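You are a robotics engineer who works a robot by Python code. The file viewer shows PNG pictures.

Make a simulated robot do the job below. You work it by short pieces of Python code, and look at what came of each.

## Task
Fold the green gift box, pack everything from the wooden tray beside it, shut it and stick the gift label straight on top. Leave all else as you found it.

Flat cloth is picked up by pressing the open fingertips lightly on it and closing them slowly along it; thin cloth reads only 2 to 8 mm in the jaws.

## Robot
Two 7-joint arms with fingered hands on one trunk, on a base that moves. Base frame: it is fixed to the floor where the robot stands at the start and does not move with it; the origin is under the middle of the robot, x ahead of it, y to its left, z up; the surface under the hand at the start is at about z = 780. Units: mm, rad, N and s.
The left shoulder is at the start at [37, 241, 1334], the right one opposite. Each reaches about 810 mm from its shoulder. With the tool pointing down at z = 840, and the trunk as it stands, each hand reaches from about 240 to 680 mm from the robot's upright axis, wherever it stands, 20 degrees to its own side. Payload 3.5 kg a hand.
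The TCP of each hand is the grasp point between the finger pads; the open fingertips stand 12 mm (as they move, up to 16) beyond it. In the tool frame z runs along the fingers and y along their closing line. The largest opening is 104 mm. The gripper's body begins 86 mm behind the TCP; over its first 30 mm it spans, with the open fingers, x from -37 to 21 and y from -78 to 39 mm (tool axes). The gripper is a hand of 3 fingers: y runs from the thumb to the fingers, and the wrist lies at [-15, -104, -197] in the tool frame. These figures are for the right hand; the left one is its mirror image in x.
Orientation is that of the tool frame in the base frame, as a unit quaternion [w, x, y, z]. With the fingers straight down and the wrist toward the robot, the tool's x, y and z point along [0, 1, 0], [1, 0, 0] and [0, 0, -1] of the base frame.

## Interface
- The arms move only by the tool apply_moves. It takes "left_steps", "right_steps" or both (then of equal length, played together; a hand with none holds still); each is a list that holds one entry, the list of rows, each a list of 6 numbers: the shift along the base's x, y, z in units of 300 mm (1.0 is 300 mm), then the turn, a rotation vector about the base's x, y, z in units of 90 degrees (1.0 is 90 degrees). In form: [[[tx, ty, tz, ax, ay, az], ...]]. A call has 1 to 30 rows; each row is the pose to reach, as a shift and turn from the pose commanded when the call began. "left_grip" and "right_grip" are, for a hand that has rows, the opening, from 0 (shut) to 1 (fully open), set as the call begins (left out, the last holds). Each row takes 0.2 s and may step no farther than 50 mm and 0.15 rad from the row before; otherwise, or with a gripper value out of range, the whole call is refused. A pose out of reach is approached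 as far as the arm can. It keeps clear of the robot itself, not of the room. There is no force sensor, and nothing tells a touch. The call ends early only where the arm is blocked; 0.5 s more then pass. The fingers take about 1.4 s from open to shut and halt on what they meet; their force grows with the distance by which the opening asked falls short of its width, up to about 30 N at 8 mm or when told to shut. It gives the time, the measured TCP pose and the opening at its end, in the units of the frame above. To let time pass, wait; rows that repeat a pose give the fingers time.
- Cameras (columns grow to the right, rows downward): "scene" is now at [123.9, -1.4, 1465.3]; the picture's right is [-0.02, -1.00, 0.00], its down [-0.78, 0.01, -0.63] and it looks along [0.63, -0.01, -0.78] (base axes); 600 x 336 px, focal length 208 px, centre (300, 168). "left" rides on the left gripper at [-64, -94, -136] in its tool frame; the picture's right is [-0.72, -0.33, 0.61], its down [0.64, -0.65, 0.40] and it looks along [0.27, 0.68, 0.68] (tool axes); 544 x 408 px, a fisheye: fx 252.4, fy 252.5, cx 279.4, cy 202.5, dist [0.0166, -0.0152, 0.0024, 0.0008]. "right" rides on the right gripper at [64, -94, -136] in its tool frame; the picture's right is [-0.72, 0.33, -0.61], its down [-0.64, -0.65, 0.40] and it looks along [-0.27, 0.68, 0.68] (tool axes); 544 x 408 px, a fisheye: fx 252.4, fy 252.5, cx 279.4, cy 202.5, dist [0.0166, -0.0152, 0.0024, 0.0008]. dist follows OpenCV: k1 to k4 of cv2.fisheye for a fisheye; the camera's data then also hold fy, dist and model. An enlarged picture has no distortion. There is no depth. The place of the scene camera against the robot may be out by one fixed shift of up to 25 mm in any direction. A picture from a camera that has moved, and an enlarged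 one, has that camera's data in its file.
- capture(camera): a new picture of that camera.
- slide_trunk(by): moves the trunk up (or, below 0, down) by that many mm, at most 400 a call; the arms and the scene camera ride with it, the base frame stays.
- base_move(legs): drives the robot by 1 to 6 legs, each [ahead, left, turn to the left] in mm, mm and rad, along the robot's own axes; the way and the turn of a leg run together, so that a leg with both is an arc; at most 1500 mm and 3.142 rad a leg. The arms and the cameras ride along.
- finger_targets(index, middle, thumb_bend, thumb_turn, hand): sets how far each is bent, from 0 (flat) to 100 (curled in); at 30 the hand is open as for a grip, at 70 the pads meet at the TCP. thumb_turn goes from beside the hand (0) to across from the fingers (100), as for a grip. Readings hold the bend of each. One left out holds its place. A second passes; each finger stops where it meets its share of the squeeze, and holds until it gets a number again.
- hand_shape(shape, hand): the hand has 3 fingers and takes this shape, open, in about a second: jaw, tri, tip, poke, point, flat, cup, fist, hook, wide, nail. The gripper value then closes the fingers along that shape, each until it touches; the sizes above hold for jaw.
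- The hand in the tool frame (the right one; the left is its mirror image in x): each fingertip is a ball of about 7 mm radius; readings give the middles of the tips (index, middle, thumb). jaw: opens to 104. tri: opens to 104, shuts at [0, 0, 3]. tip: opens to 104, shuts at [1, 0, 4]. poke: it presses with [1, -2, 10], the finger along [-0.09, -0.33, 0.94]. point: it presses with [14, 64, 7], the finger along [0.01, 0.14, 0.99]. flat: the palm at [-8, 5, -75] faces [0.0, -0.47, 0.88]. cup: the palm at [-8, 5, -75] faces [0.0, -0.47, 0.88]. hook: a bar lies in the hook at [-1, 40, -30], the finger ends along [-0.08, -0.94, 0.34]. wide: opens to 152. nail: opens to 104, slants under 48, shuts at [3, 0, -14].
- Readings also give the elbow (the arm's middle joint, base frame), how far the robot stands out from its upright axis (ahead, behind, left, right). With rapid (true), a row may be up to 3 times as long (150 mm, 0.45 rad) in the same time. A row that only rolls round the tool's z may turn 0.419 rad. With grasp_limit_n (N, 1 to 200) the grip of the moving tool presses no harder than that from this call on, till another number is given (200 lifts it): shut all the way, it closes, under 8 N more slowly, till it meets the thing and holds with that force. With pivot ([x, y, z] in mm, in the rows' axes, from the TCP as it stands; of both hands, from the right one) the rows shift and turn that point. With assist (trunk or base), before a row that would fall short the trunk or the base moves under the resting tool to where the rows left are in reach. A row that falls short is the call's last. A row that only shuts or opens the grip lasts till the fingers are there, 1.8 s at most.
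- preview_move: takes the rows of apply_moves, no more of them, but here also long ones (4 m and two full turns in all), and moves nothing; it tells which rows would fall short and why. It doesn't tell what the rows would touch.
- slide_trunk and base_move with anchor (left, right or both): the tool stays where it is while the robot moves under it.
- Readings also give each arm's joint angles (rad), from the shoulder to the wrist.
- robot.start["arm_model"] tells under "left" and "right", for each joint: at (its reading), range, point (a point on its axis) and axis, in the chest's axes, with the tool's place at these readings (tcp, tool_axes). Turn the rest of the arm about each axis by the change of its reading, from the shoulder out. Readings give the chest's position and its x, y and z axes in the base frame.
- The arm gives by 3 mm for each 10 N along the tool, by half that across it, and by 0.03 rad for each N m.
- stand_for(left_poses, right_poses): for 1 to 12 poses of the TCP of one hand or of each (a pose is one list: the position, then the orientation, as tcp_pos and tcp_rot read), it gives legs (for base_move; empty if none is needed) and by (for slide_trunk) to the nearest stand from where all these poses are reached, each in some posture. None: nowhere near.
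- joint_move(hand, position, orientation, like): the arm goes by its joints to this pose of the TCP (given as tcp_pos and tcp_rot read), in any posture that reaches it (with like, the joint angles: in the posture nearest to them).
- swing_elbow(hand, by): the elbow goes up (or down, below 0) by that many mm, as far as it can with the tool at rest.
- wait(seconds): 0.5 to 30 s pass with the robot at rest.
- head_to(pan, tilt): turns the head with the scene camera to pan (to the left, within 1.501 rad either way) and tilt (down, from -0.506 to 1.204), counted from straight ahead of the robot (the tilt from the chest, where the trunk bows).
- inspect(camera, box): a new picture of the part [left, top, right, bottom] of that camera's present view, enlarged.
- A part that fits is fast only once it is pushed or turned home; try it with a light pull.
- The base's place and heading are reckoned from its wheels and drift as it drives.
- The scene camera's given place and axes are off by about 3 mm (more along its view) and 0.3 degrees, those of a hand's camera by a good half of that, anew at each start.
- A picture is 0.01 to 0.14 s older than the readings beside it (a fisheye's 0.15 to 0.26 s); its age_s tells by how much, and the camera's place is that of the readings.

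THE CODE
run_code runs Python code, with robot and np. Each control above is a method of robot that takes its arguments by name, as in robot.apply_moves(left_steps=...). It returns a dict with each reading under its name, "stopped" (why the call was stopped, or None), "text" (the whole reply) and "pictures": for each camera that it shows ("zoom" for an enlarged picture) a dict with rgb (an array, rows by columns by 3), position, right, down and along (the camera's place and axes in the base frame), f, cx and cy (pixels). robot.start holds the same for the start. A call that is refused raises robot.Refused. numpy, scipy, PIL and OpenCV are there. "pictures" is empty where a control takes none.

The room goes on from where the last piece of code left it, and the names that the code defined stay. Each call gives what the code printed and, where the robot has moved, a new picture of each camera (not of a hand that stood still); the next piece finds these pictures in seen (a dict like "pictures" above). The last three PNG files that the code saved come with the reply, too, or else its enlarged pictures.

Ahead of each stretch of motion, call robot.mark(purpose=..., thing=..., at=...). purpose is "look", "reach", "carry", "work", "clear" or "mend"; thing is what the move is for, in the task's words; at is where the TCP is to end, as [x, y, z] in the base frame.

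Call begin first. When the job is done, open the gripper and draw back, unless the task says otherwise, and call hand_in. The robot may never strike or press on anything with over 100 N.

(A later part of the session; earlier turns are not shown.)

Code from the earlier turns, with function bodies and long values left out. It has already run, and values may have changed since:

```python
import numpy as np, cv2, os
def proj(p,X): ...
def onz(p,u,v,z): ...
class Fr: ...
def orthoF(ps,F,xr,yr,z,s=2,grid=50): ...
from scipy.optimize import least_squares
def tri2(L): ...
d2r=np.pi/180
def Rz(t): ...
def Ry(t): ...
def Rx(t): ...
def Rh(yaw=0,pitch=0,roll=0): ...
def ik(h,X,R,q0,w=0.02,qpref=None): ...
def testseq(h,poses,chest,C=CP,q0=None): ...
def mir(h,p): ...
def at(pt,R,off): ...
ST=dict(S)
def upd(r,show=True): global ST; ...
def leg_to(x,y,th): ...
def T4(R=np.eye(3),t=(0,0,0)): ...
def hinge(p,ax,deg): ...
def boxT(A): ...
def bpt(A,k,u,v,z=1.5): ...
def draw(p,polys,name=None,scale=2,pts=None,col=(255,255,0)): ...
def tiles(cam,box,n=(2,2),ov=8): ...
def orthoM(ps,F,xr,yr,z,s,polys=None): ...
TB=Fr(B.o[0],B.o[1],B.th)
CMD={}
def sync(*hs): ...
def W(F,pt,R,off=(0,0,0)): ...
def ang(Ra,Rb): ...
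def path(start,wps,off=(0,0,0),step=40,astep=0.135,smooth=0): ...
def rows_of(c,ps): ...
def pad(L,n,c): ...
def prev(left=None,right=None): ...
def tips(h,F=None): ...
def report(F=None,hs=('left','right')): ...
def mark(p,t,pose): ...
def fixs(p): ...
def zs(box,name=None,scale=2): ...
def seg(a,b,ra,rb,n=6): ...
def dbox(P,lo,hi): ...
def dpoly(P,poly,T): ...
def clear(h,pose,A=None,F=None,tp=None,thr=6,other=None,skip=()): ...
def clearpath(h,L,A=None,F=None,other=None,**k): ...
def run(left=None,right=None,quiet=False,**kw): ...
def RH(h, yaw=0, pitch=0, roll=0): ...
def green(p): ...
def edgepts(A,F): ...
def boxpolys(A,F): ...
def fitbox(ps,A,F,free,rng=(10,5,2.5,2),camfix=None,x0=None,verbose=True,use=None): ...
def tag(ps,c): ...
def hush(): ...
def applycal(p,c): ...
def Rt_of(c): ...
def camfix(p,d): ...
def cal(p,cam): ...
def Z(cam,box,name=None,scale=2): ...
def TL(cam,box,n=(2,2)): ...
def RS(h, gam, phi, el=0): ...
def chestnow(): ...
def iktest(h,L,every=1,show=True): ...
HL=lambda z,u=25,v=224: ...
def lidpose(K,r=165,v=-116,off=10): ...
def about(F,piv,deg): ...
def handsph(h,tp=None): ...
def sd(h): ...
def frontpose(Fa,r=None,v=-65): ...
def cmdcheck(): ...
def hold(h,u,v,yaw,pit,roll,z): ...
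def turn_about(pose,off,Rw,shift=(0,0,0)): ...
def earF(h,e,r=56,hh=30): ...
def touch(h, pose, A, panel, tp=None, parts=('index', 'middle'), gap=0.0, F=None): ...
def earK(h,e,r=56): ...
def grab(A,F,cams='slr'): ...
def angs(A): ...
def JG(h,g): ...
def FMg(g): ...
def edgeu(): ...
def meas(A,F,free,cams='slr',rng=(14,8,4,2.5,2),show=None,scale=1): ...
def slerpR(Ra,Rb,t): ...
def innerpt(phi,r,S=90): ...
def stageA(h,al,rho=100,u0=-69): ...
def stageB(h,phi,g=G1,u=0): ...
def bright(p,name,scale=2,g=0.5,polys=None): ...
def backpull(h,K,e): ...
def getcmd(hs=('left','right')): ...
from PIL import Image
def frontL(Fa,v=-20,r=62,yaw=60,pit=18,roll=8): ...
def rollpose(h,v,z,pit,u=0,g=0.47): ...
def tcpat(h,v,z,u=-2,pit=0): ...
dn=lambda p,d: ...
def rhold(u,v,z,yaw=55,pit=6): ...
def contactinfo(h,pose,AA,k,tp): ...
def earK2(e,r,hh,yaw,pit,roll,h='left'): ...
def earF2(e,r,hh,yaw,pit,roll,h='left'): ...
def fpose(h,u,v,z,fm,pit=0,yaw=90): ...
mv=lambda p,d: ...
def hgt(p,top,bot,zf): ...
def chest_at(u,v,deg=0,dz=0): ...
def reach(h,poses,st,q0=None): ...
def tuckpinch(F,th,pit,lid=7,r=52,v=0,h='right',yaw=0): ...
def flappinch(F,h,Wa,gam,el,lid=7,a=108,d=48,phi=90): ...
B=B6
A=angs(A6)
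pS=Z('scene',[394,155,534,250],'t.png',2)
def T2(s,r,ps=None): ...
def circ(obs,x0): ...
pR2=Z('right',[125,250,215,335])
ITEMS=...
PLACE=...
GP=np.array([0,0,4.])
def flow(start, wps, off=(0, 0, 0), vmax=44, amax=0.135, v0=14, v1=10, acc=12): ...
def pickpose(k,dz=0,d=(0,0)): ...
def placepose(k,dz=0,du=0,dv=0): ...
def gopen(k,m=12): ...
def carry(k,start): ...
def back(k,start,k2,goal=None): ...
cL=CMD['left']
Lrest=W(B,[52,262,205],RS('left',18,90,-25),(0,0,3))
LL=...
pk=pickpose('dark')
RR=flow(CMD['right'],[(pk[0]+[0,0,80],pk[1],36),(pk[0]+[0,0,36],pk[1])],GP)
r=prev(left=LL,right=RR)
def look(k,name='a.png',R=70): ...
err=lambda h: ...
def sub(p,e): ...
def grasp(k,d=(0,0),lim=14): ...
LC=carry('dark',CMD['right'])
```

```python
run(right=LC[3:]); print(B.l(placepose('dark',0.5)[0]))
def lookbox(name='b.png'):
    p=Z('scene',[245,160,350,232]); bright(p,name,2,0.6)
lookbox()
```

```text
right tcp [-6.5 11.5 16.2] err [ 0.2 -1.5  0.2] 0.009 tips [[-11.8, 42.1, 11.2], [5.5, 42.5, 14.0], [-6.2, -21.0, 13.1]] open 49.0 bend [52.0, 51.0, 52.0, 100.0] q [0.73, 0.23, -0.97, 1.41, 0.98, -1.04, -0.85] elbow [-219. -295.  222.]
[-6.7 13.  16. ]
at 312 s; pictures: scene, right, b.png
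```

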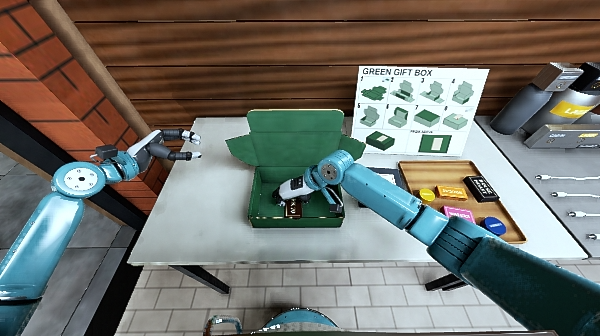

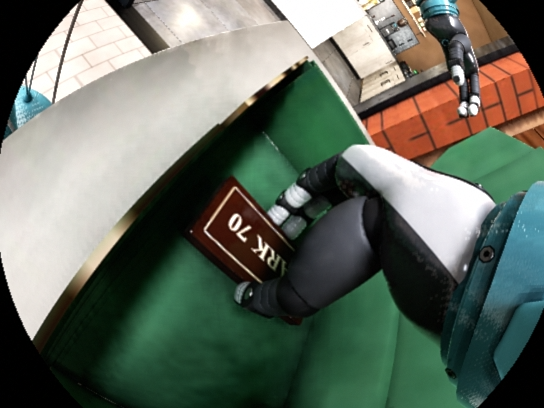

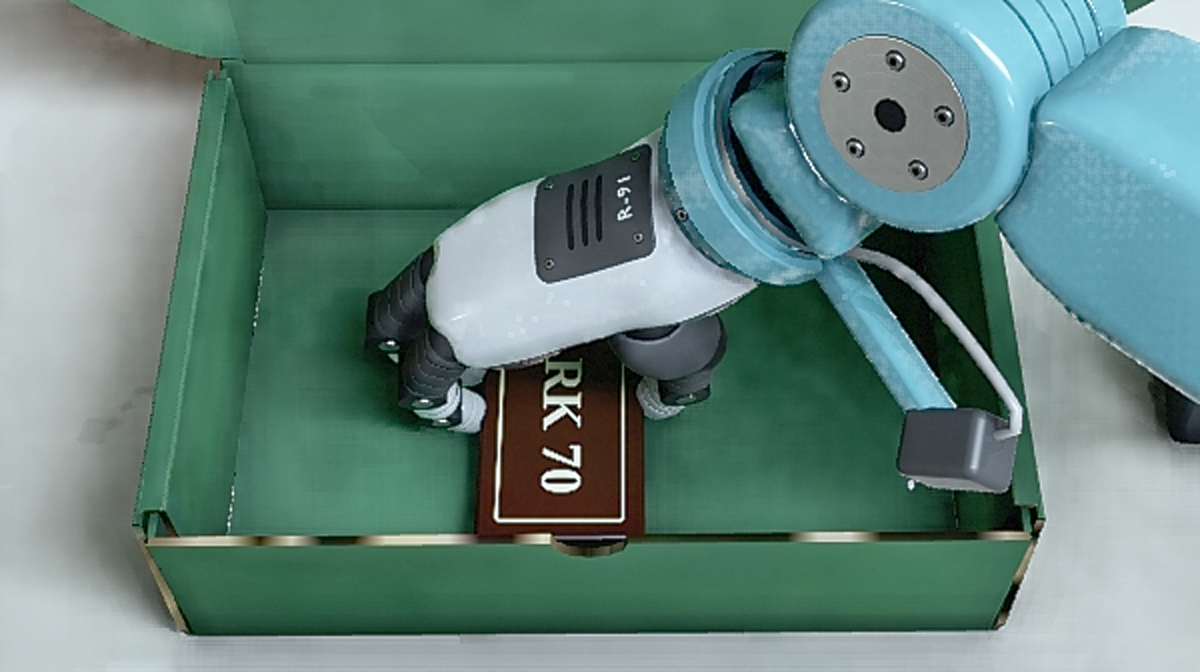

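```python
def release_go(k,k2,m=11,m2=13):
    c=CMD['right']; g1=gopen(k,m); L=back(k,c,k2)
    mark('clear',ITEMS[k]['name'],L[3]); run(right=[c],right_grip=g1,quiet=True)
    g2=gopen(k2,m2)
    if abs(g2-g1)<0.03 or g2<g1 and g1-g2<0.06:
        mark('reach',ITEMS[k2]['name'],pickpose(k2)); run(right=L)
    else:
        n=next(i for i,p in enumerate(L) if p[0][2]>780+100)+1
        run(right=L[:n],quiet=True); mark('reach',ITEMS[k2]['name'],pickpose(k2)); run(right=L[n:],right_grip=g2)
    look(k2); lookbox()
release_go('dark','honey')
```

```text
right tcp [  14.6 -409.2   57.3] err [-0.9  0.6  0.3] 0.005 tips [[52.1, -396.5, 52.6], [55.3, -413.0, 54.3], [-24.8, -416.5, 54.6]] open 64.6 bend [46.0, 46.0, 45.0, 99.0] q [0.21, 0.95, -0.24, 1.7, 0.9, -0.9, 0.08] elbow [-359. -489.  278.]
at 318 s; pictures: scene, right, a.png, b.png
```

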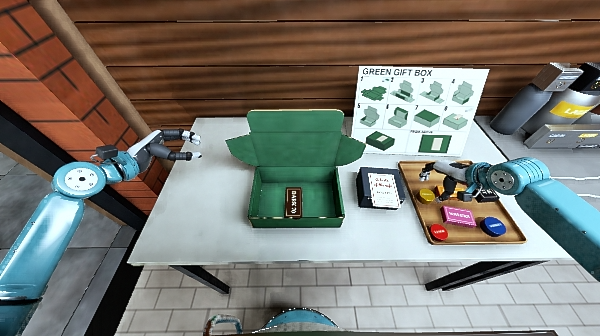

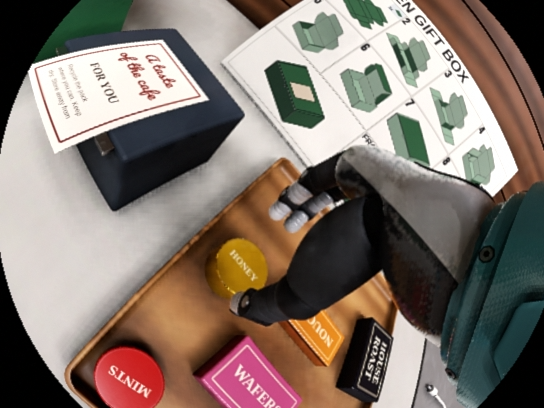

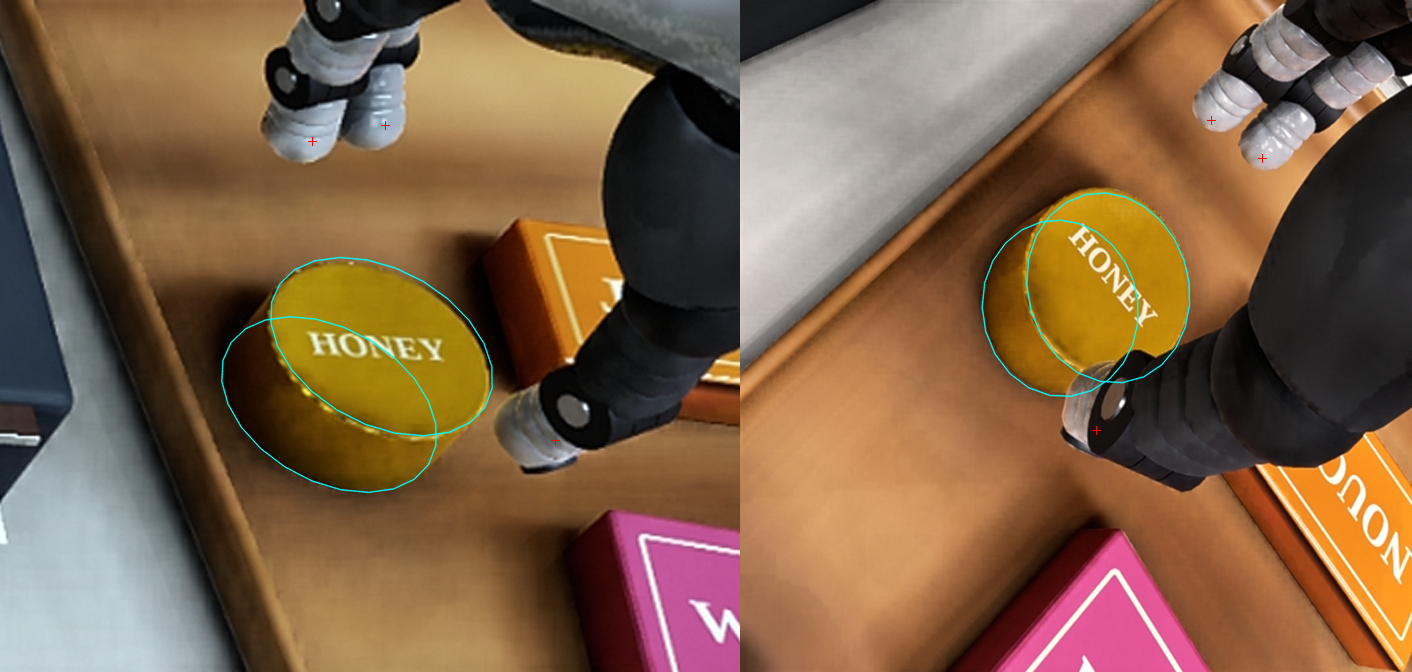

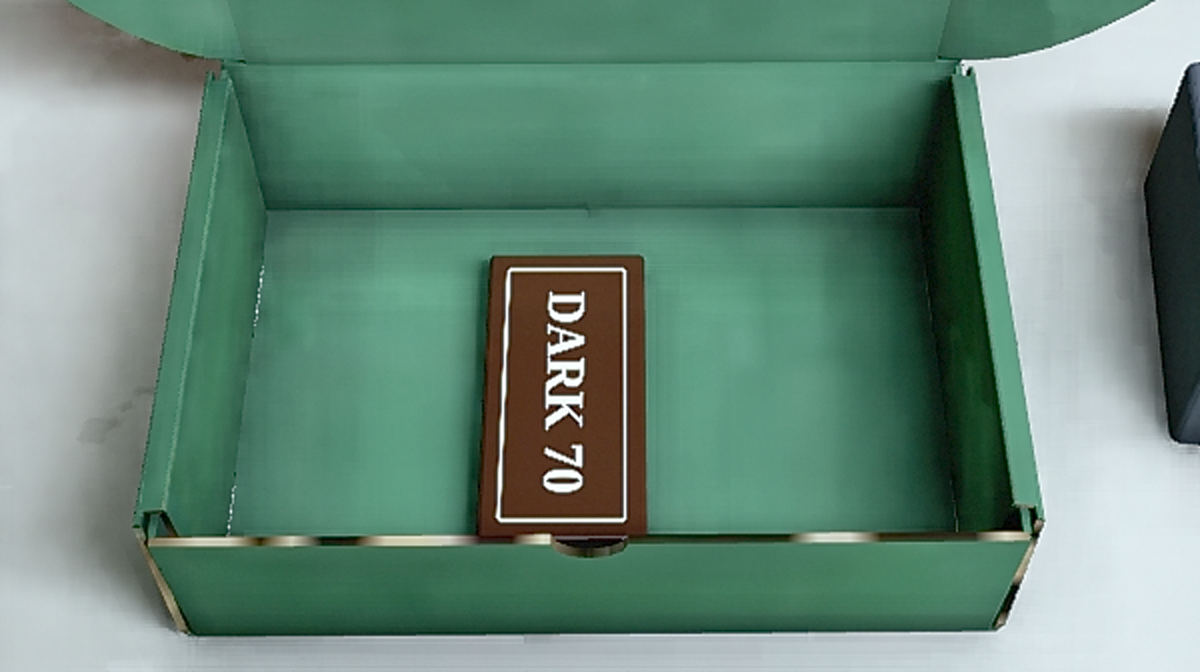

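```python
p=Z('scene',[245,160,350,232]); P=np.array([B.l(onz(p,a/2,b/2,780+15)) for a,b in[(492,256),(645,255),(648,538),(478,538)]]); print(P.round(1),P.mean(0))
uc,vc=P.mean(0)[:2]
PLACE['honey']=(uc+27,vc,15.3,58); PLACE['mints']=(uc-27,vc,15.3,62); print(PLACE)
def pick_place(k,d=(0,0)):
    grasp(k,d); w=ITEMS[k]['w']
    if not (w-7<ST['right_opening']<w+5): print('opening does not fit'); look(k); return
    L=carry(k,CMD['right']); mark('carry',ITEMS[k]['name'],L[-1]); run(right=L); print(B.l(L[-1][0]).round(1)); lookbox()
pick_place('honey',(0.5,1))
```

```text
[[ 50.5  39.2  15. ]
 [ 50.7 -14.9  15. ]
 [-57.2 -14.5  15. ]
 [-56.9  39.8  15. ]] [-3.2 12.4 15. ]
{'dark': (-6, 13, 2.6, 90), 'honey': (np.float64(23.776438375143904), np.float64(12.378833085202599), 15.3, 58), 'wafers': (-2, -64, 2.6, 0), 'mints': (np.float64(-30.223561624856096), np.float64(12.378833085202599), 15.3, 62), 'nougat': (-2, -64, 25.1, 0), 'roast': (-2, 76, 2.6, 0), 'linden': (-2, 75, 33.6, 12)}
down [[6.7, -541.9, 16.0], [9.6, -558.4, 17.7], [-70.4, -560.9, 18.0]] [ 1.4 -1.6 -0.3]
shut [[-6.9, -543.3, 16.5], [-6.5, -560.8, 16.3], [-60.2, -559.5, 17.7]] 37.3 [56.0, 57.0, 53.0, 100.0] 320.6
opening does not fit
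at 321 s; pictures: scene, right, a.png
```

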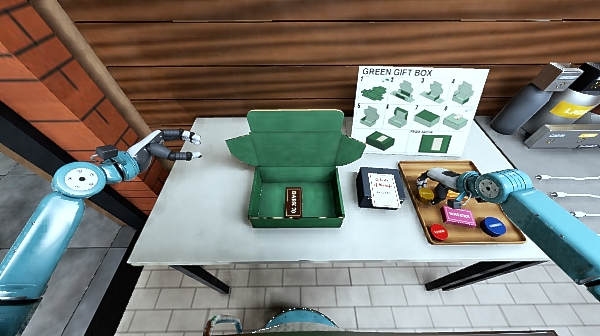

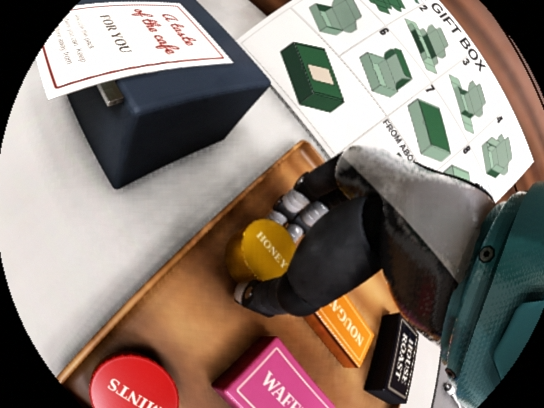

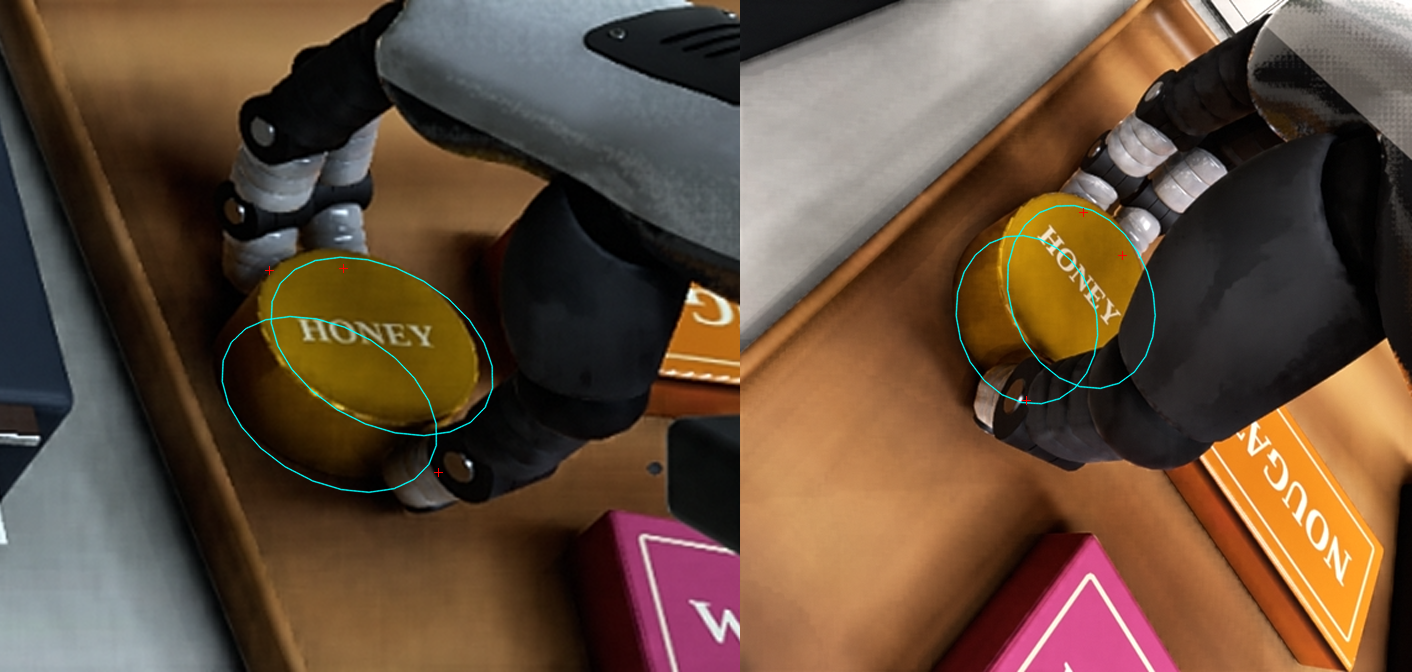

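```python
k='honey'; L=carry(k,CMD['right']); clearpath('right',L,A,B,tp=JG('right',0.55),thr=6,skip=('base',))
mark('carry',ITEMS[k]['name'],L[-1]); run(right=L); print(B.l(L[-1][0]).round(1)); lookbox()
```

```text
right clearance {}
right tcp [21.5 11.4 33.5] err [-2.3 -1.   0.2] 0.008 tips [[29.6, 36.3, 29.7], [42.9, 24.9, 29.4], [5.8, -14.0, 30.7]] open 36.3 bend [56.0, 58.0, 55.0, 100.0] q [0.72, 0.19, -0.9, 1.43, 0.71, -1.05, -0.19] elbow [-217. -286.  218.]
[23.8 12.4 33.3]
at 324 s; pictures: scene, right, b.png
```

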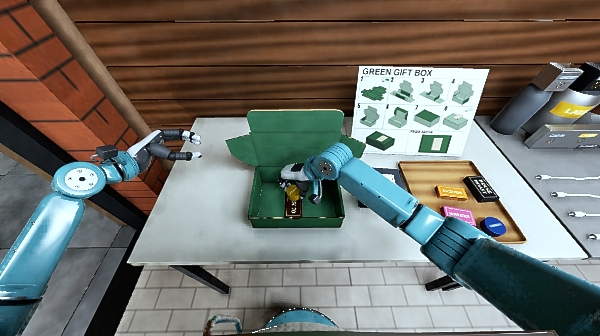

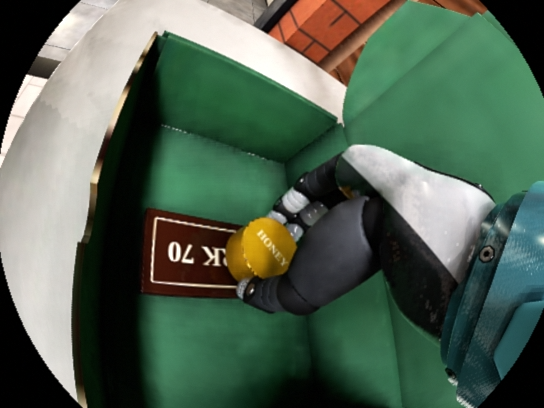

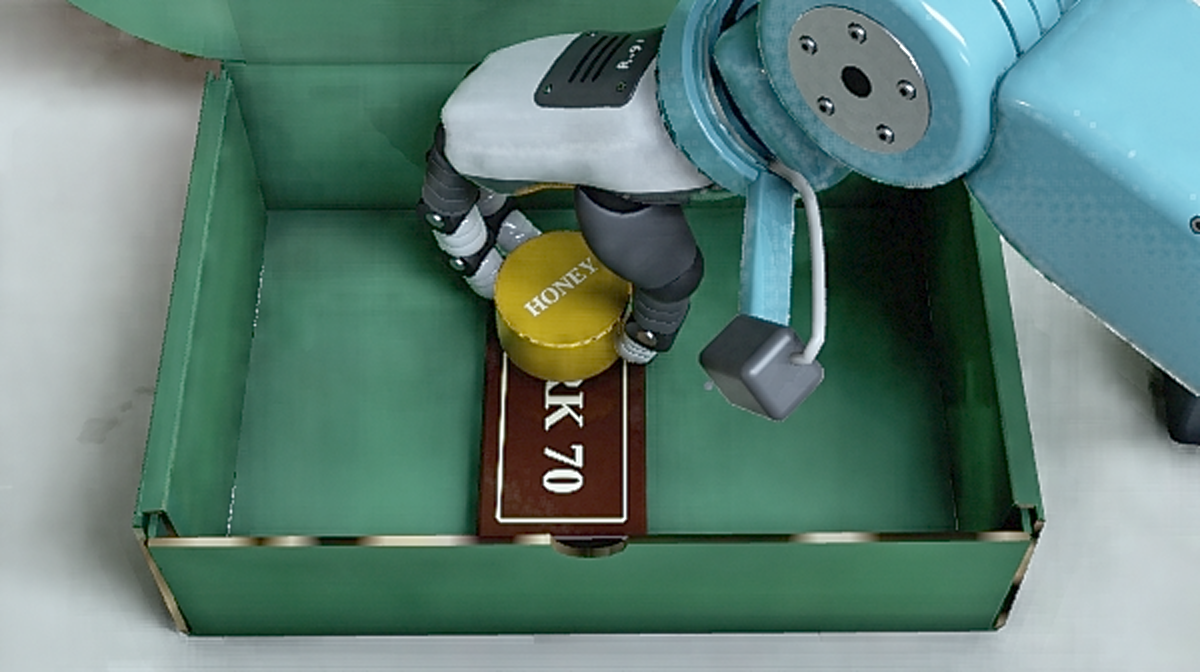

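```python
release_go('honey','wafers',m=12,m2=13)
```

```text
right tcp [ -56.1 -480.6   58.6] err [-0.5 -1.3  2.6] 0.003 tips [[-19.4, -482.2, 53.1], [-24.3, -499.2, 55.0], [-92.7, -472.3, 55.9]] open 59.3 bend [47.0, 47.0, 47.0, 100.0] q [-0.26, 1.0, 0.13, 1.89, 0.65, -0.91, 0.55] elbow [-436. -503.  295.]
at 329 s; pictures: scene, right, a.png, b.png
```

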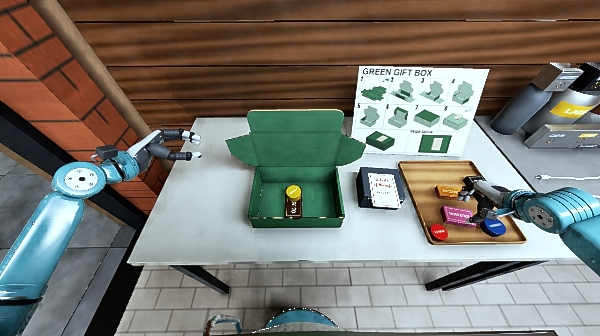

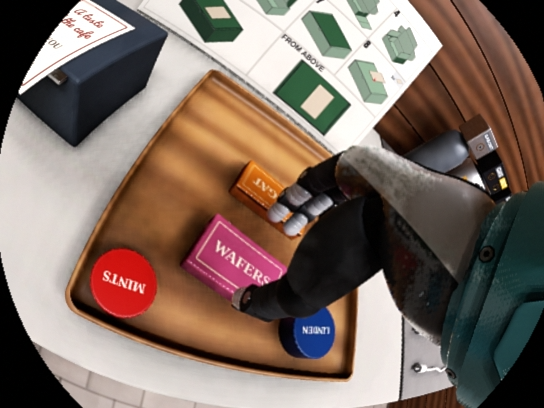

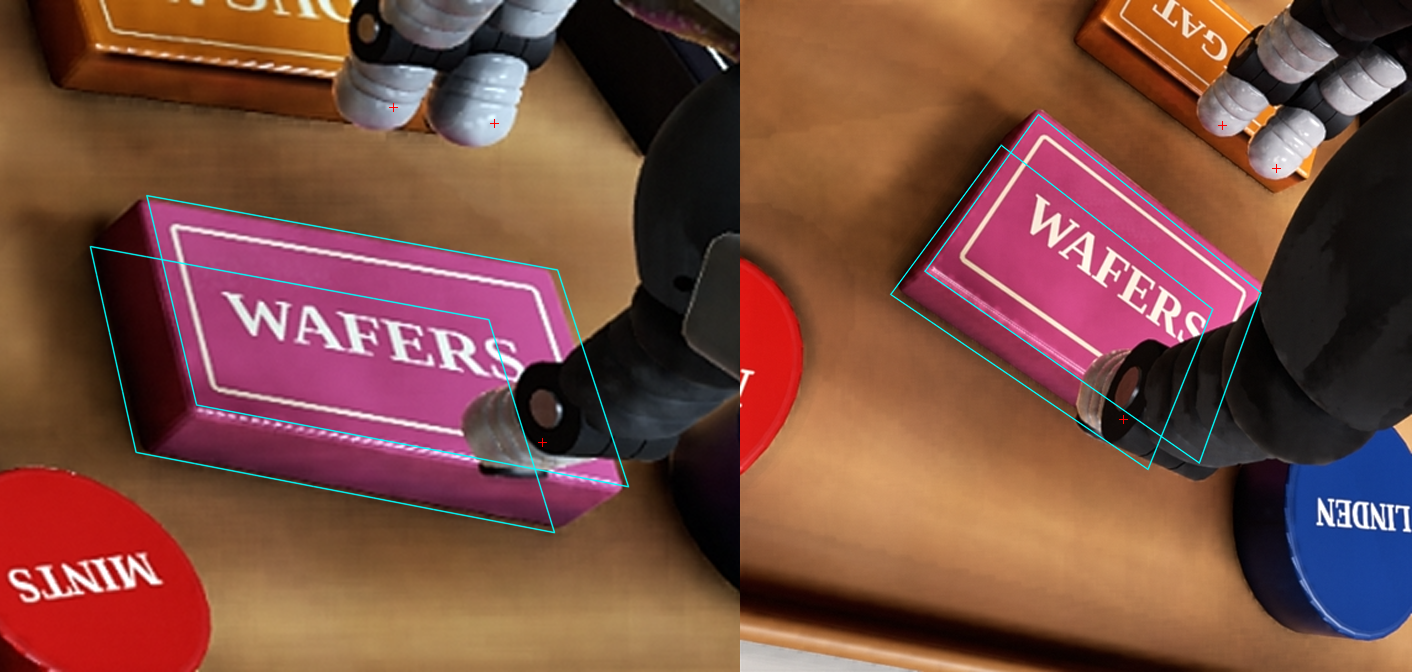

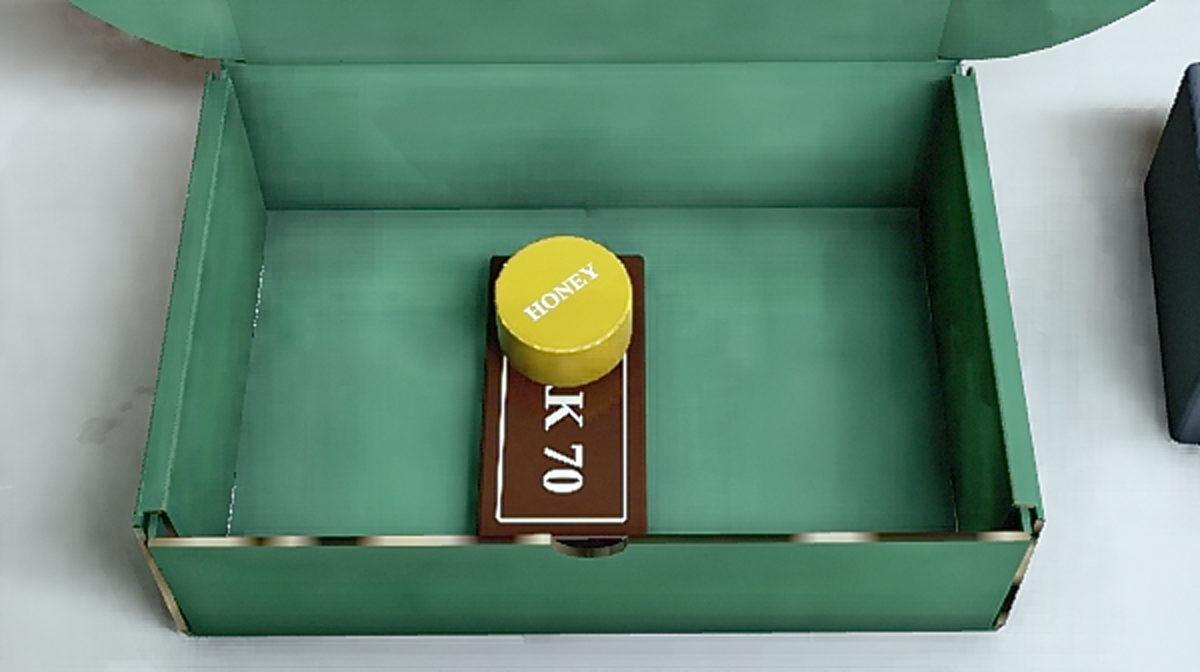

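```python
PLACE['wafers']=(-1,-61.5,2.0,0); PLACE['nougat']=(-1,-61.5,23.5,0); PLACE['mints']=(uc-29,vc+1,13.8,62)
def pick_place(k,d=(0,0)):
    grasp(k,d); w=ITEMS[k]['w']
    if not (w-(7 if ITEMS[k]['l'] else 12)<ST['right_opening']<w+5): print('opening does not fit'); look(k); return
    L=carry(k,CMD['right']); mark('carry',ITEMS[k]['name'],L[-1]); run(right=L); print(B.l(L[-1][0]).round(1)); lookbox()
pick_place('wafers',(0,0))
```

```text
down [[-67.6, -623.0, 11.9], [-72.7, -639.9, 13.8], [-140.8, -612.2, 14.7]] [ 0.9  1.3 -2.6]
shut [[-75.4, -621.6, 12.7], [-79.4, -638.7, 14.0], [-136.7, -613.1, 14.2]] 45.7 [54.0, 54.0, 51.0, 100.0] 332.2
right tcp [ -1.5 -61.6  19.7] err [-0.5 -0.1  0.7] 0.004 tips [[26.2, -56.0, 16.0], [25.9, -71.9, 15.7], [-33.8, -61.4, 16.9]] open 42.2 bend [54.0, 54.0, 53.0, 100.0] q [0.49, 0.23, -0.9, 1.73, -0.07, -1.4, 0.94] elbow [-277. -295.  181.]
[ -1.  -61.5  19. ]
at 336 s; pictures: scene, right, b.png
```

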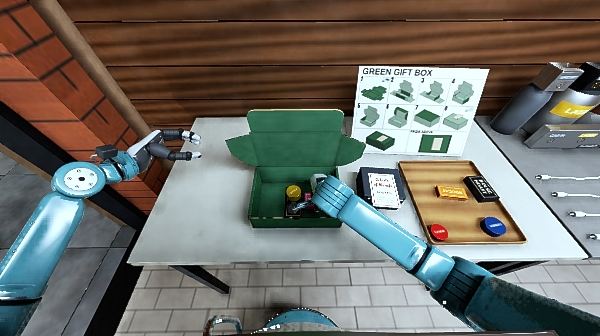

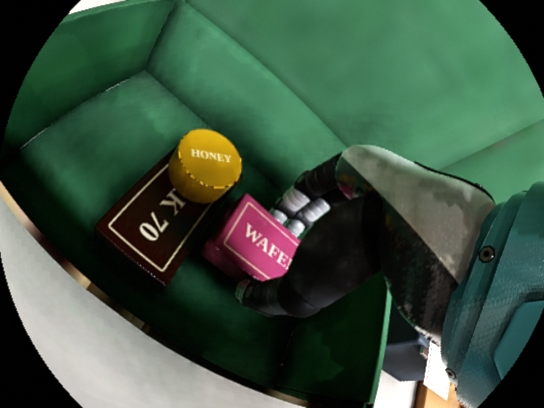

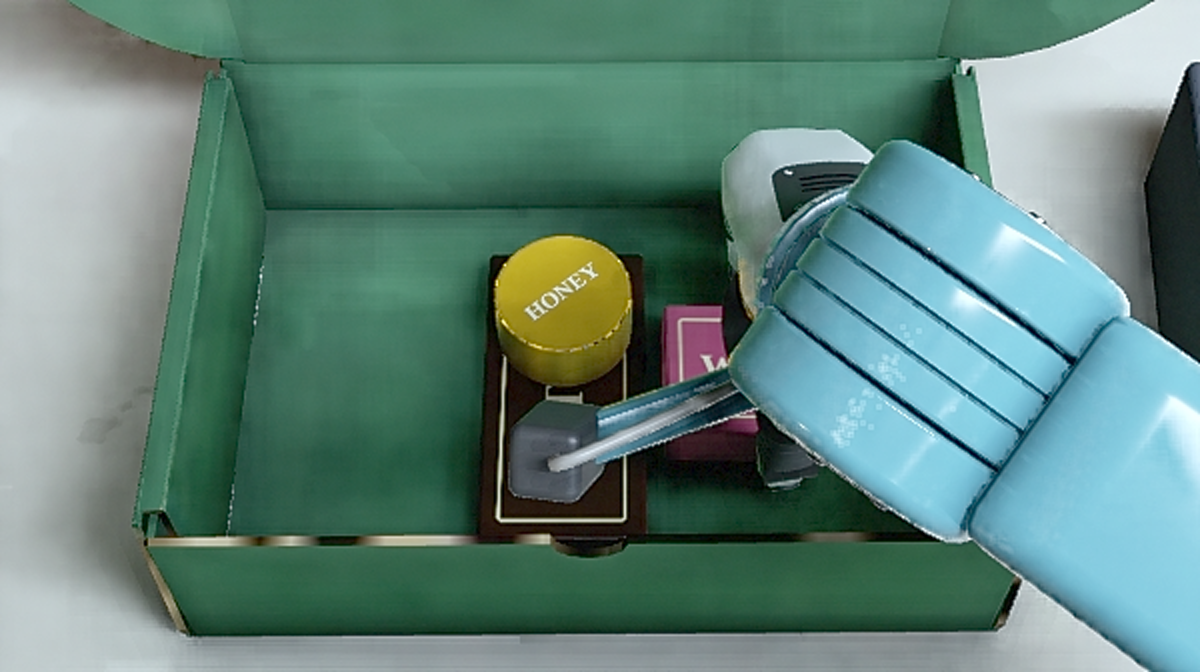

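```python
def setdown(k,dz):
    c=CMD['right']; L=[dn(c,dz)]; mark('carry',ITEMS[k]['name'],L[-1]); run(right=L,quiet=True)
setdown('wafers',3.8)
release_go('wafers','mints',m=12,m2=18)
```

```text
right tcp [-105.5 -400.    54.4] err [-2.6  1.7 -0.1] 0.003 tips [[-73.5, -423.5, 50.6], [-85.5, -435.1, 50.5], [-133.8, -372.9, 51.5]] open 64.8 bend [45.0, 46.0, 45.0, 99.0] q [-0.2, 0.75, -0.07, 2.22, 0.08, -1.5, 1.24] elbow [-446. -452.  234.]
at 341 s; pictures: scene, right, a.png, b.png
```

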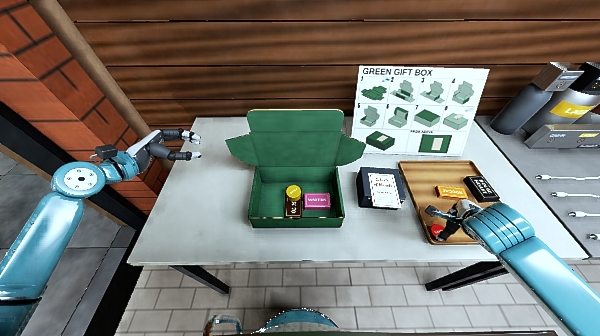

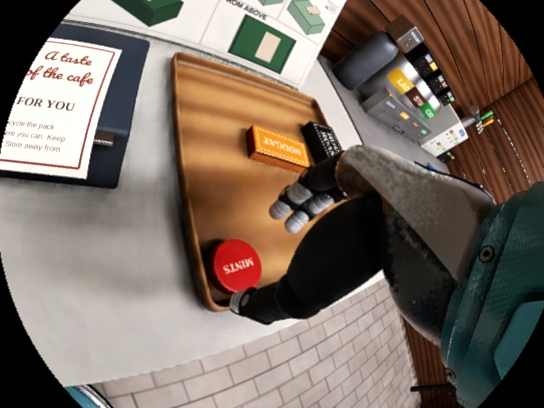

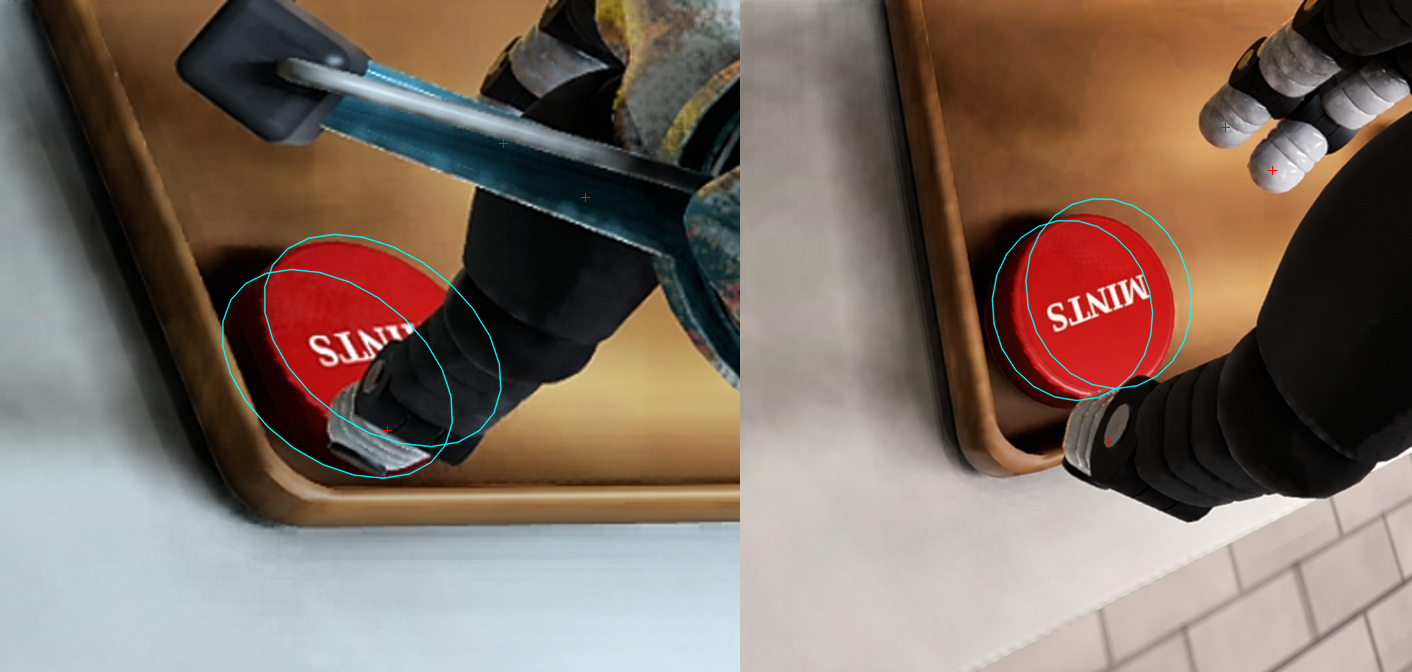

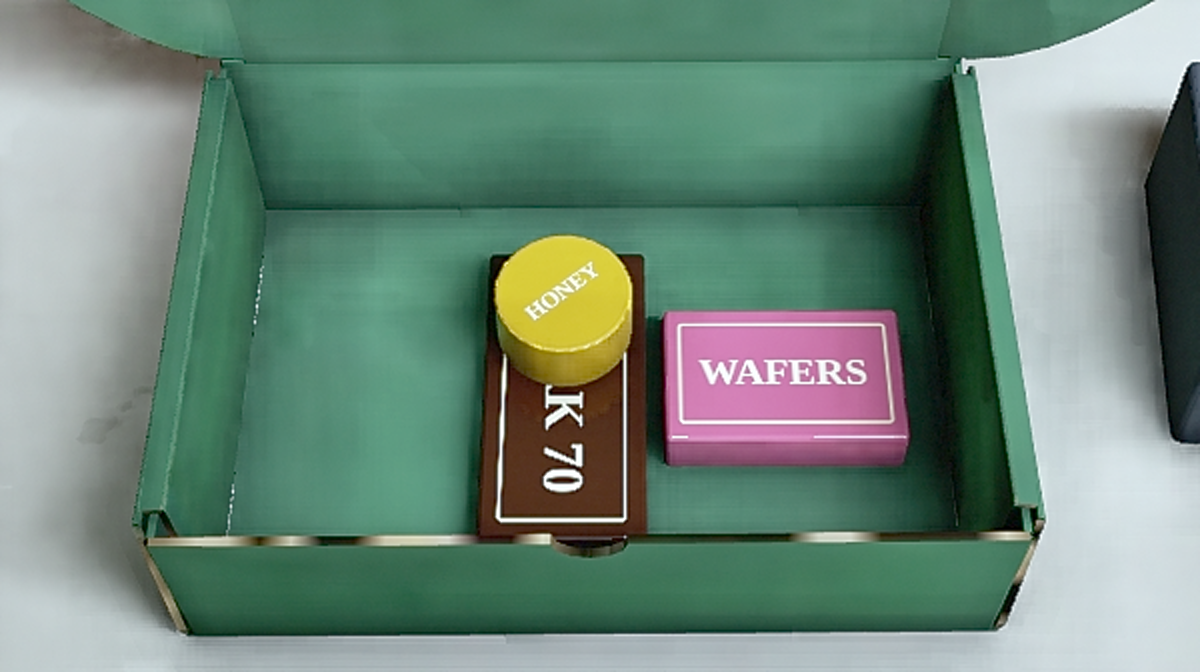

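```python
pN=Z('right',[185,225,285,325],'zr.png',2)
def redmask_fit(views,x0):
    from scipy.spatial import ConvexHull
    obs=[]
    for p in views:
        im=np.asarray(p['rgb']).astype(float); m=((im[...,0]>35)&(im[...,1]<0.28*im[...,0])&(im[...,2]<0.3*im[...,0])).astype(np.uint8)
        n,lab,st,ce=cv2.connectedComponentsWithStats(m); c=proj(p,TB.w([x0[0],x0[1],12]))[0]; j=1+np.argmin(np.linalg.norm(ce[1:]-c,axis=1)+1e4*(st[1:,4]<300))
        h=cv2.convexHull(cv2.findNonZero((lab==j).astype(np.uint8)))[:,0]+0.5; obs.append(h)
    t=np.linspace(0,2*np.pi,48,endpoint=False); D=np.c_[np.cos(t),np.sin(t)]
    def res(x):
        P=np.concatenate([np.c_[x[0]+x[2]*np.cos(t),x[1]+x[2]*np.sin(t),np.full(48,z)] for z in x[3:5]]); r=[]
        for p,h in zip(views,obs):
            uv=proj(p,TB.w(P)); s=p['f']/np.linalg.norm(TB.w(P[0])-p['position']); r.append(((uv@D.T).max(0)-(h@D.T).max(0))/s)
        return np.concatenate(r)
    so=least_squares(res,x0,loss='cauchy',f_scale=0.7); return so.x.round(1),np.median(np.abs(so.fun)).round(2)
x0=[-151,-544,23,20,3]
for nm,v in (('s+r old',[pS,pR2]),('s+r new',[pS,pN]),('r+r',[pR2,pN]),('all',[pS,pR2,pN])): print(nm,*redmask_fit(v,x0))
Image.fromarray(np.hstack([orthoF([pN],TB,(-200,-105),(-595,-500),z,s=6,grid=10) for z in(13,18)])).save('a.png')
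```

```text
s+r old [-151.8 -543.2   23.2   18.    10. ] 0.5
s+r new [-153.5 -539.6   22.5   18.4    6.7] 0.65
r+r [-150.  -543.7   23.4   14.    -1. ] 0.54
all [-151.4 -543.5   23.    17.7    4.5] 0.73
at 341 s; pictures: zr.png, a.png
```

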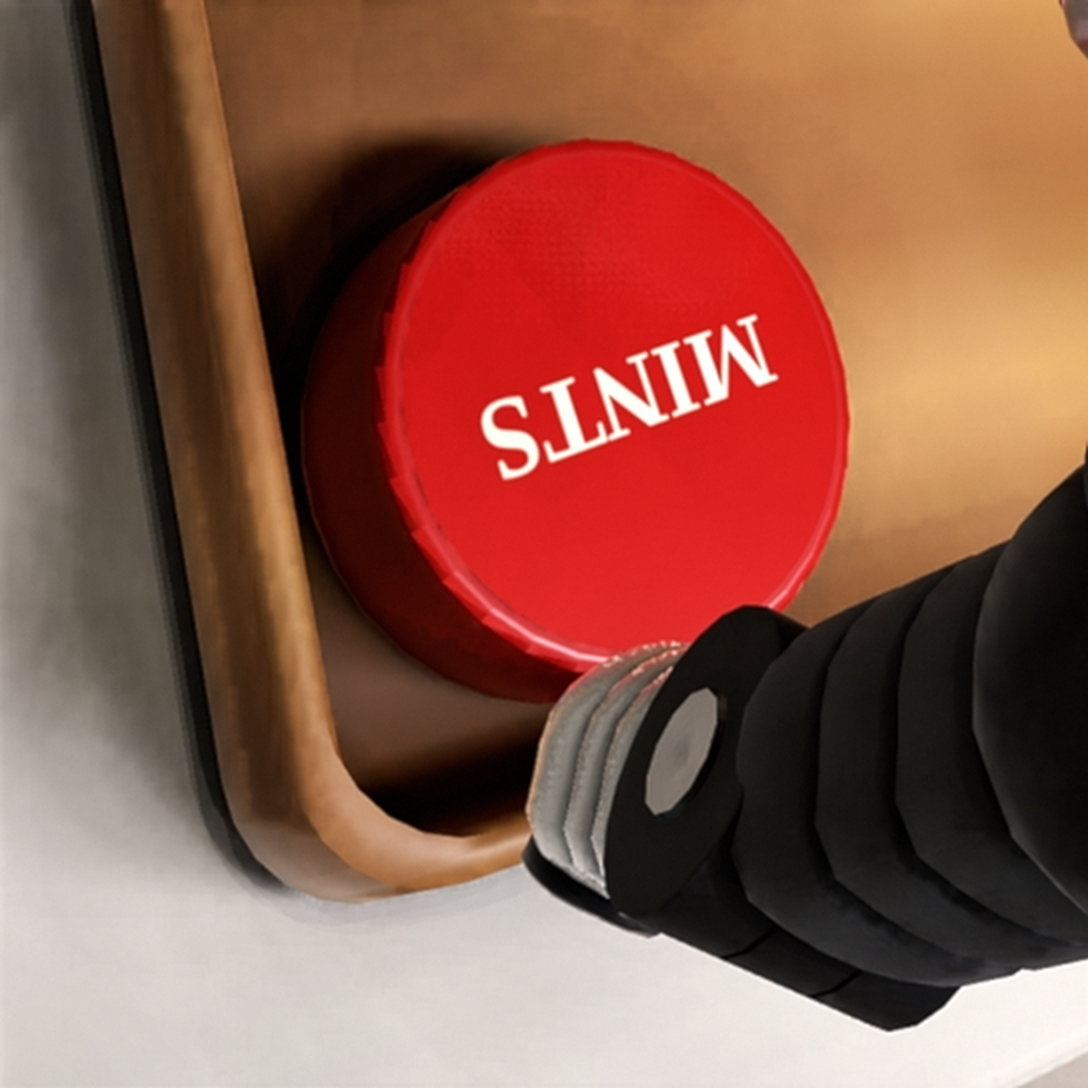

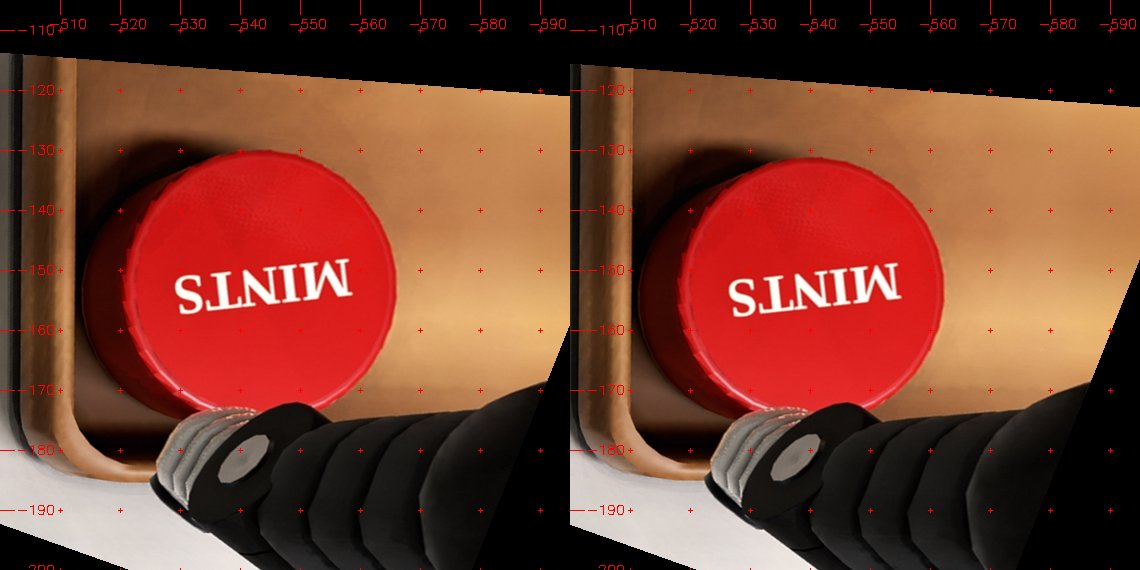

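```python
e=err('right'); th=np.array(ST['right_fingertips'][2]); Rm=RH('right',-45,0,0); yh=Rm[:,1]; c=np.array([-152.5,-542,0])+Rm[:,0]*1.5
P=[sub(W(TB,c-s*yh+[0,0,z],Rm,th),e) for s,z in[(37,36),(36,25),(31,19.7),(24,15.5),(19,13.2)]]
mark('reach','MINTS tin',P[-1]); run(right=P,quiet=True); print(TB.l(tips('right')).round(1).tolist(),(err('right')-e).round(1))
Z('right',[185,190,325,330],'zr.png',1.3)
```

```text
[[-104.6, -575.9, 22.0], [-116.7, -587.4, 21.8], [-174.8, -517.9, 26.1]] [ 0.7  2.4 11. ]
at 343 s; pictures: scene, right, zr.png
```

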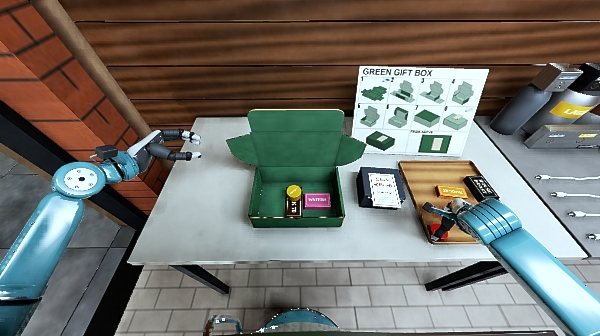

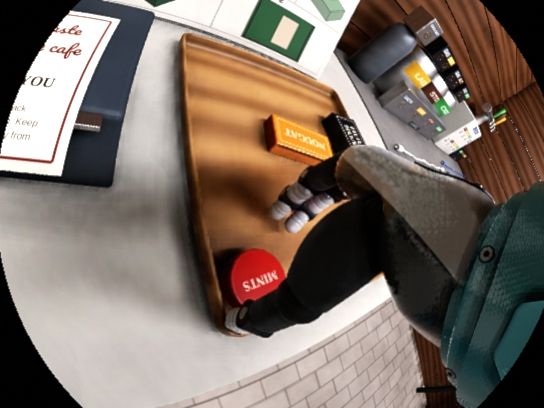

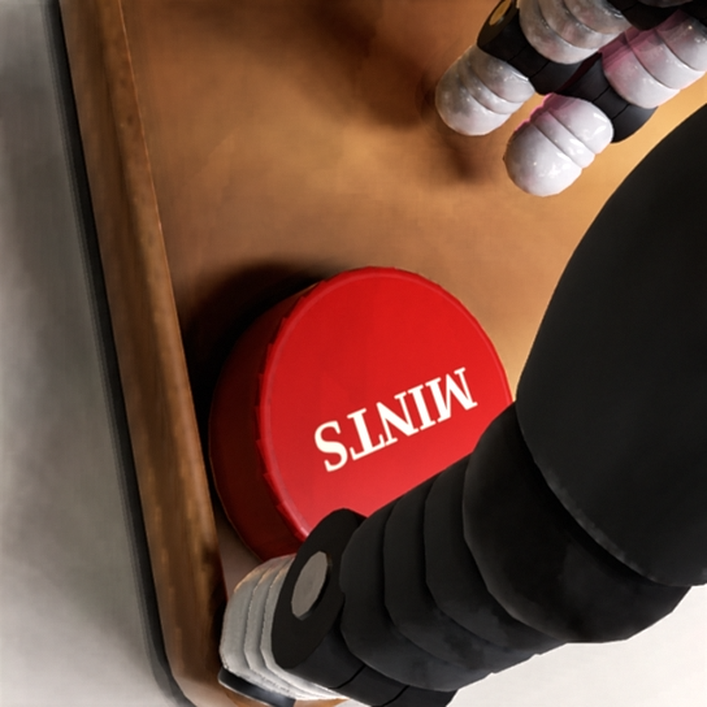

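```python
P2=[sub(W(TB,c-s*yh+[0,0,z],Rm,th),e) for s,z in[(27,21),(33,29)]]
mark('mend','MINTS tin',P2[-1]); run(right=P2,quiet=True); print(TB.l(tips('right')).round(1).tolist(),(err('right')-e).round(1),ST['right_opening'])
pN2=Z('right',[195,225,305,345],'zr.png',1.6)
print(redmask_fit([pS,pR2,pN2],x0))
pS2=Z('scene',[415,205,465,250],'zs.png',1.6)
pL2=Z('left',[470,300,544,380],'zl.png',1.2)
```

```text
[[-113.4, -569.3, 29.1], [-125.6, -580.7, 28.9], [-168.6, -520.6, 30.3]] [ 1.5 -0.6  1.1] 57.8
(array([-151.6, -543.2,   23.4,   17.8,   17.8]), np.float64(0.83))
at 344 s; pictures: scene, right, zr.png, zs.png, zl.png
```

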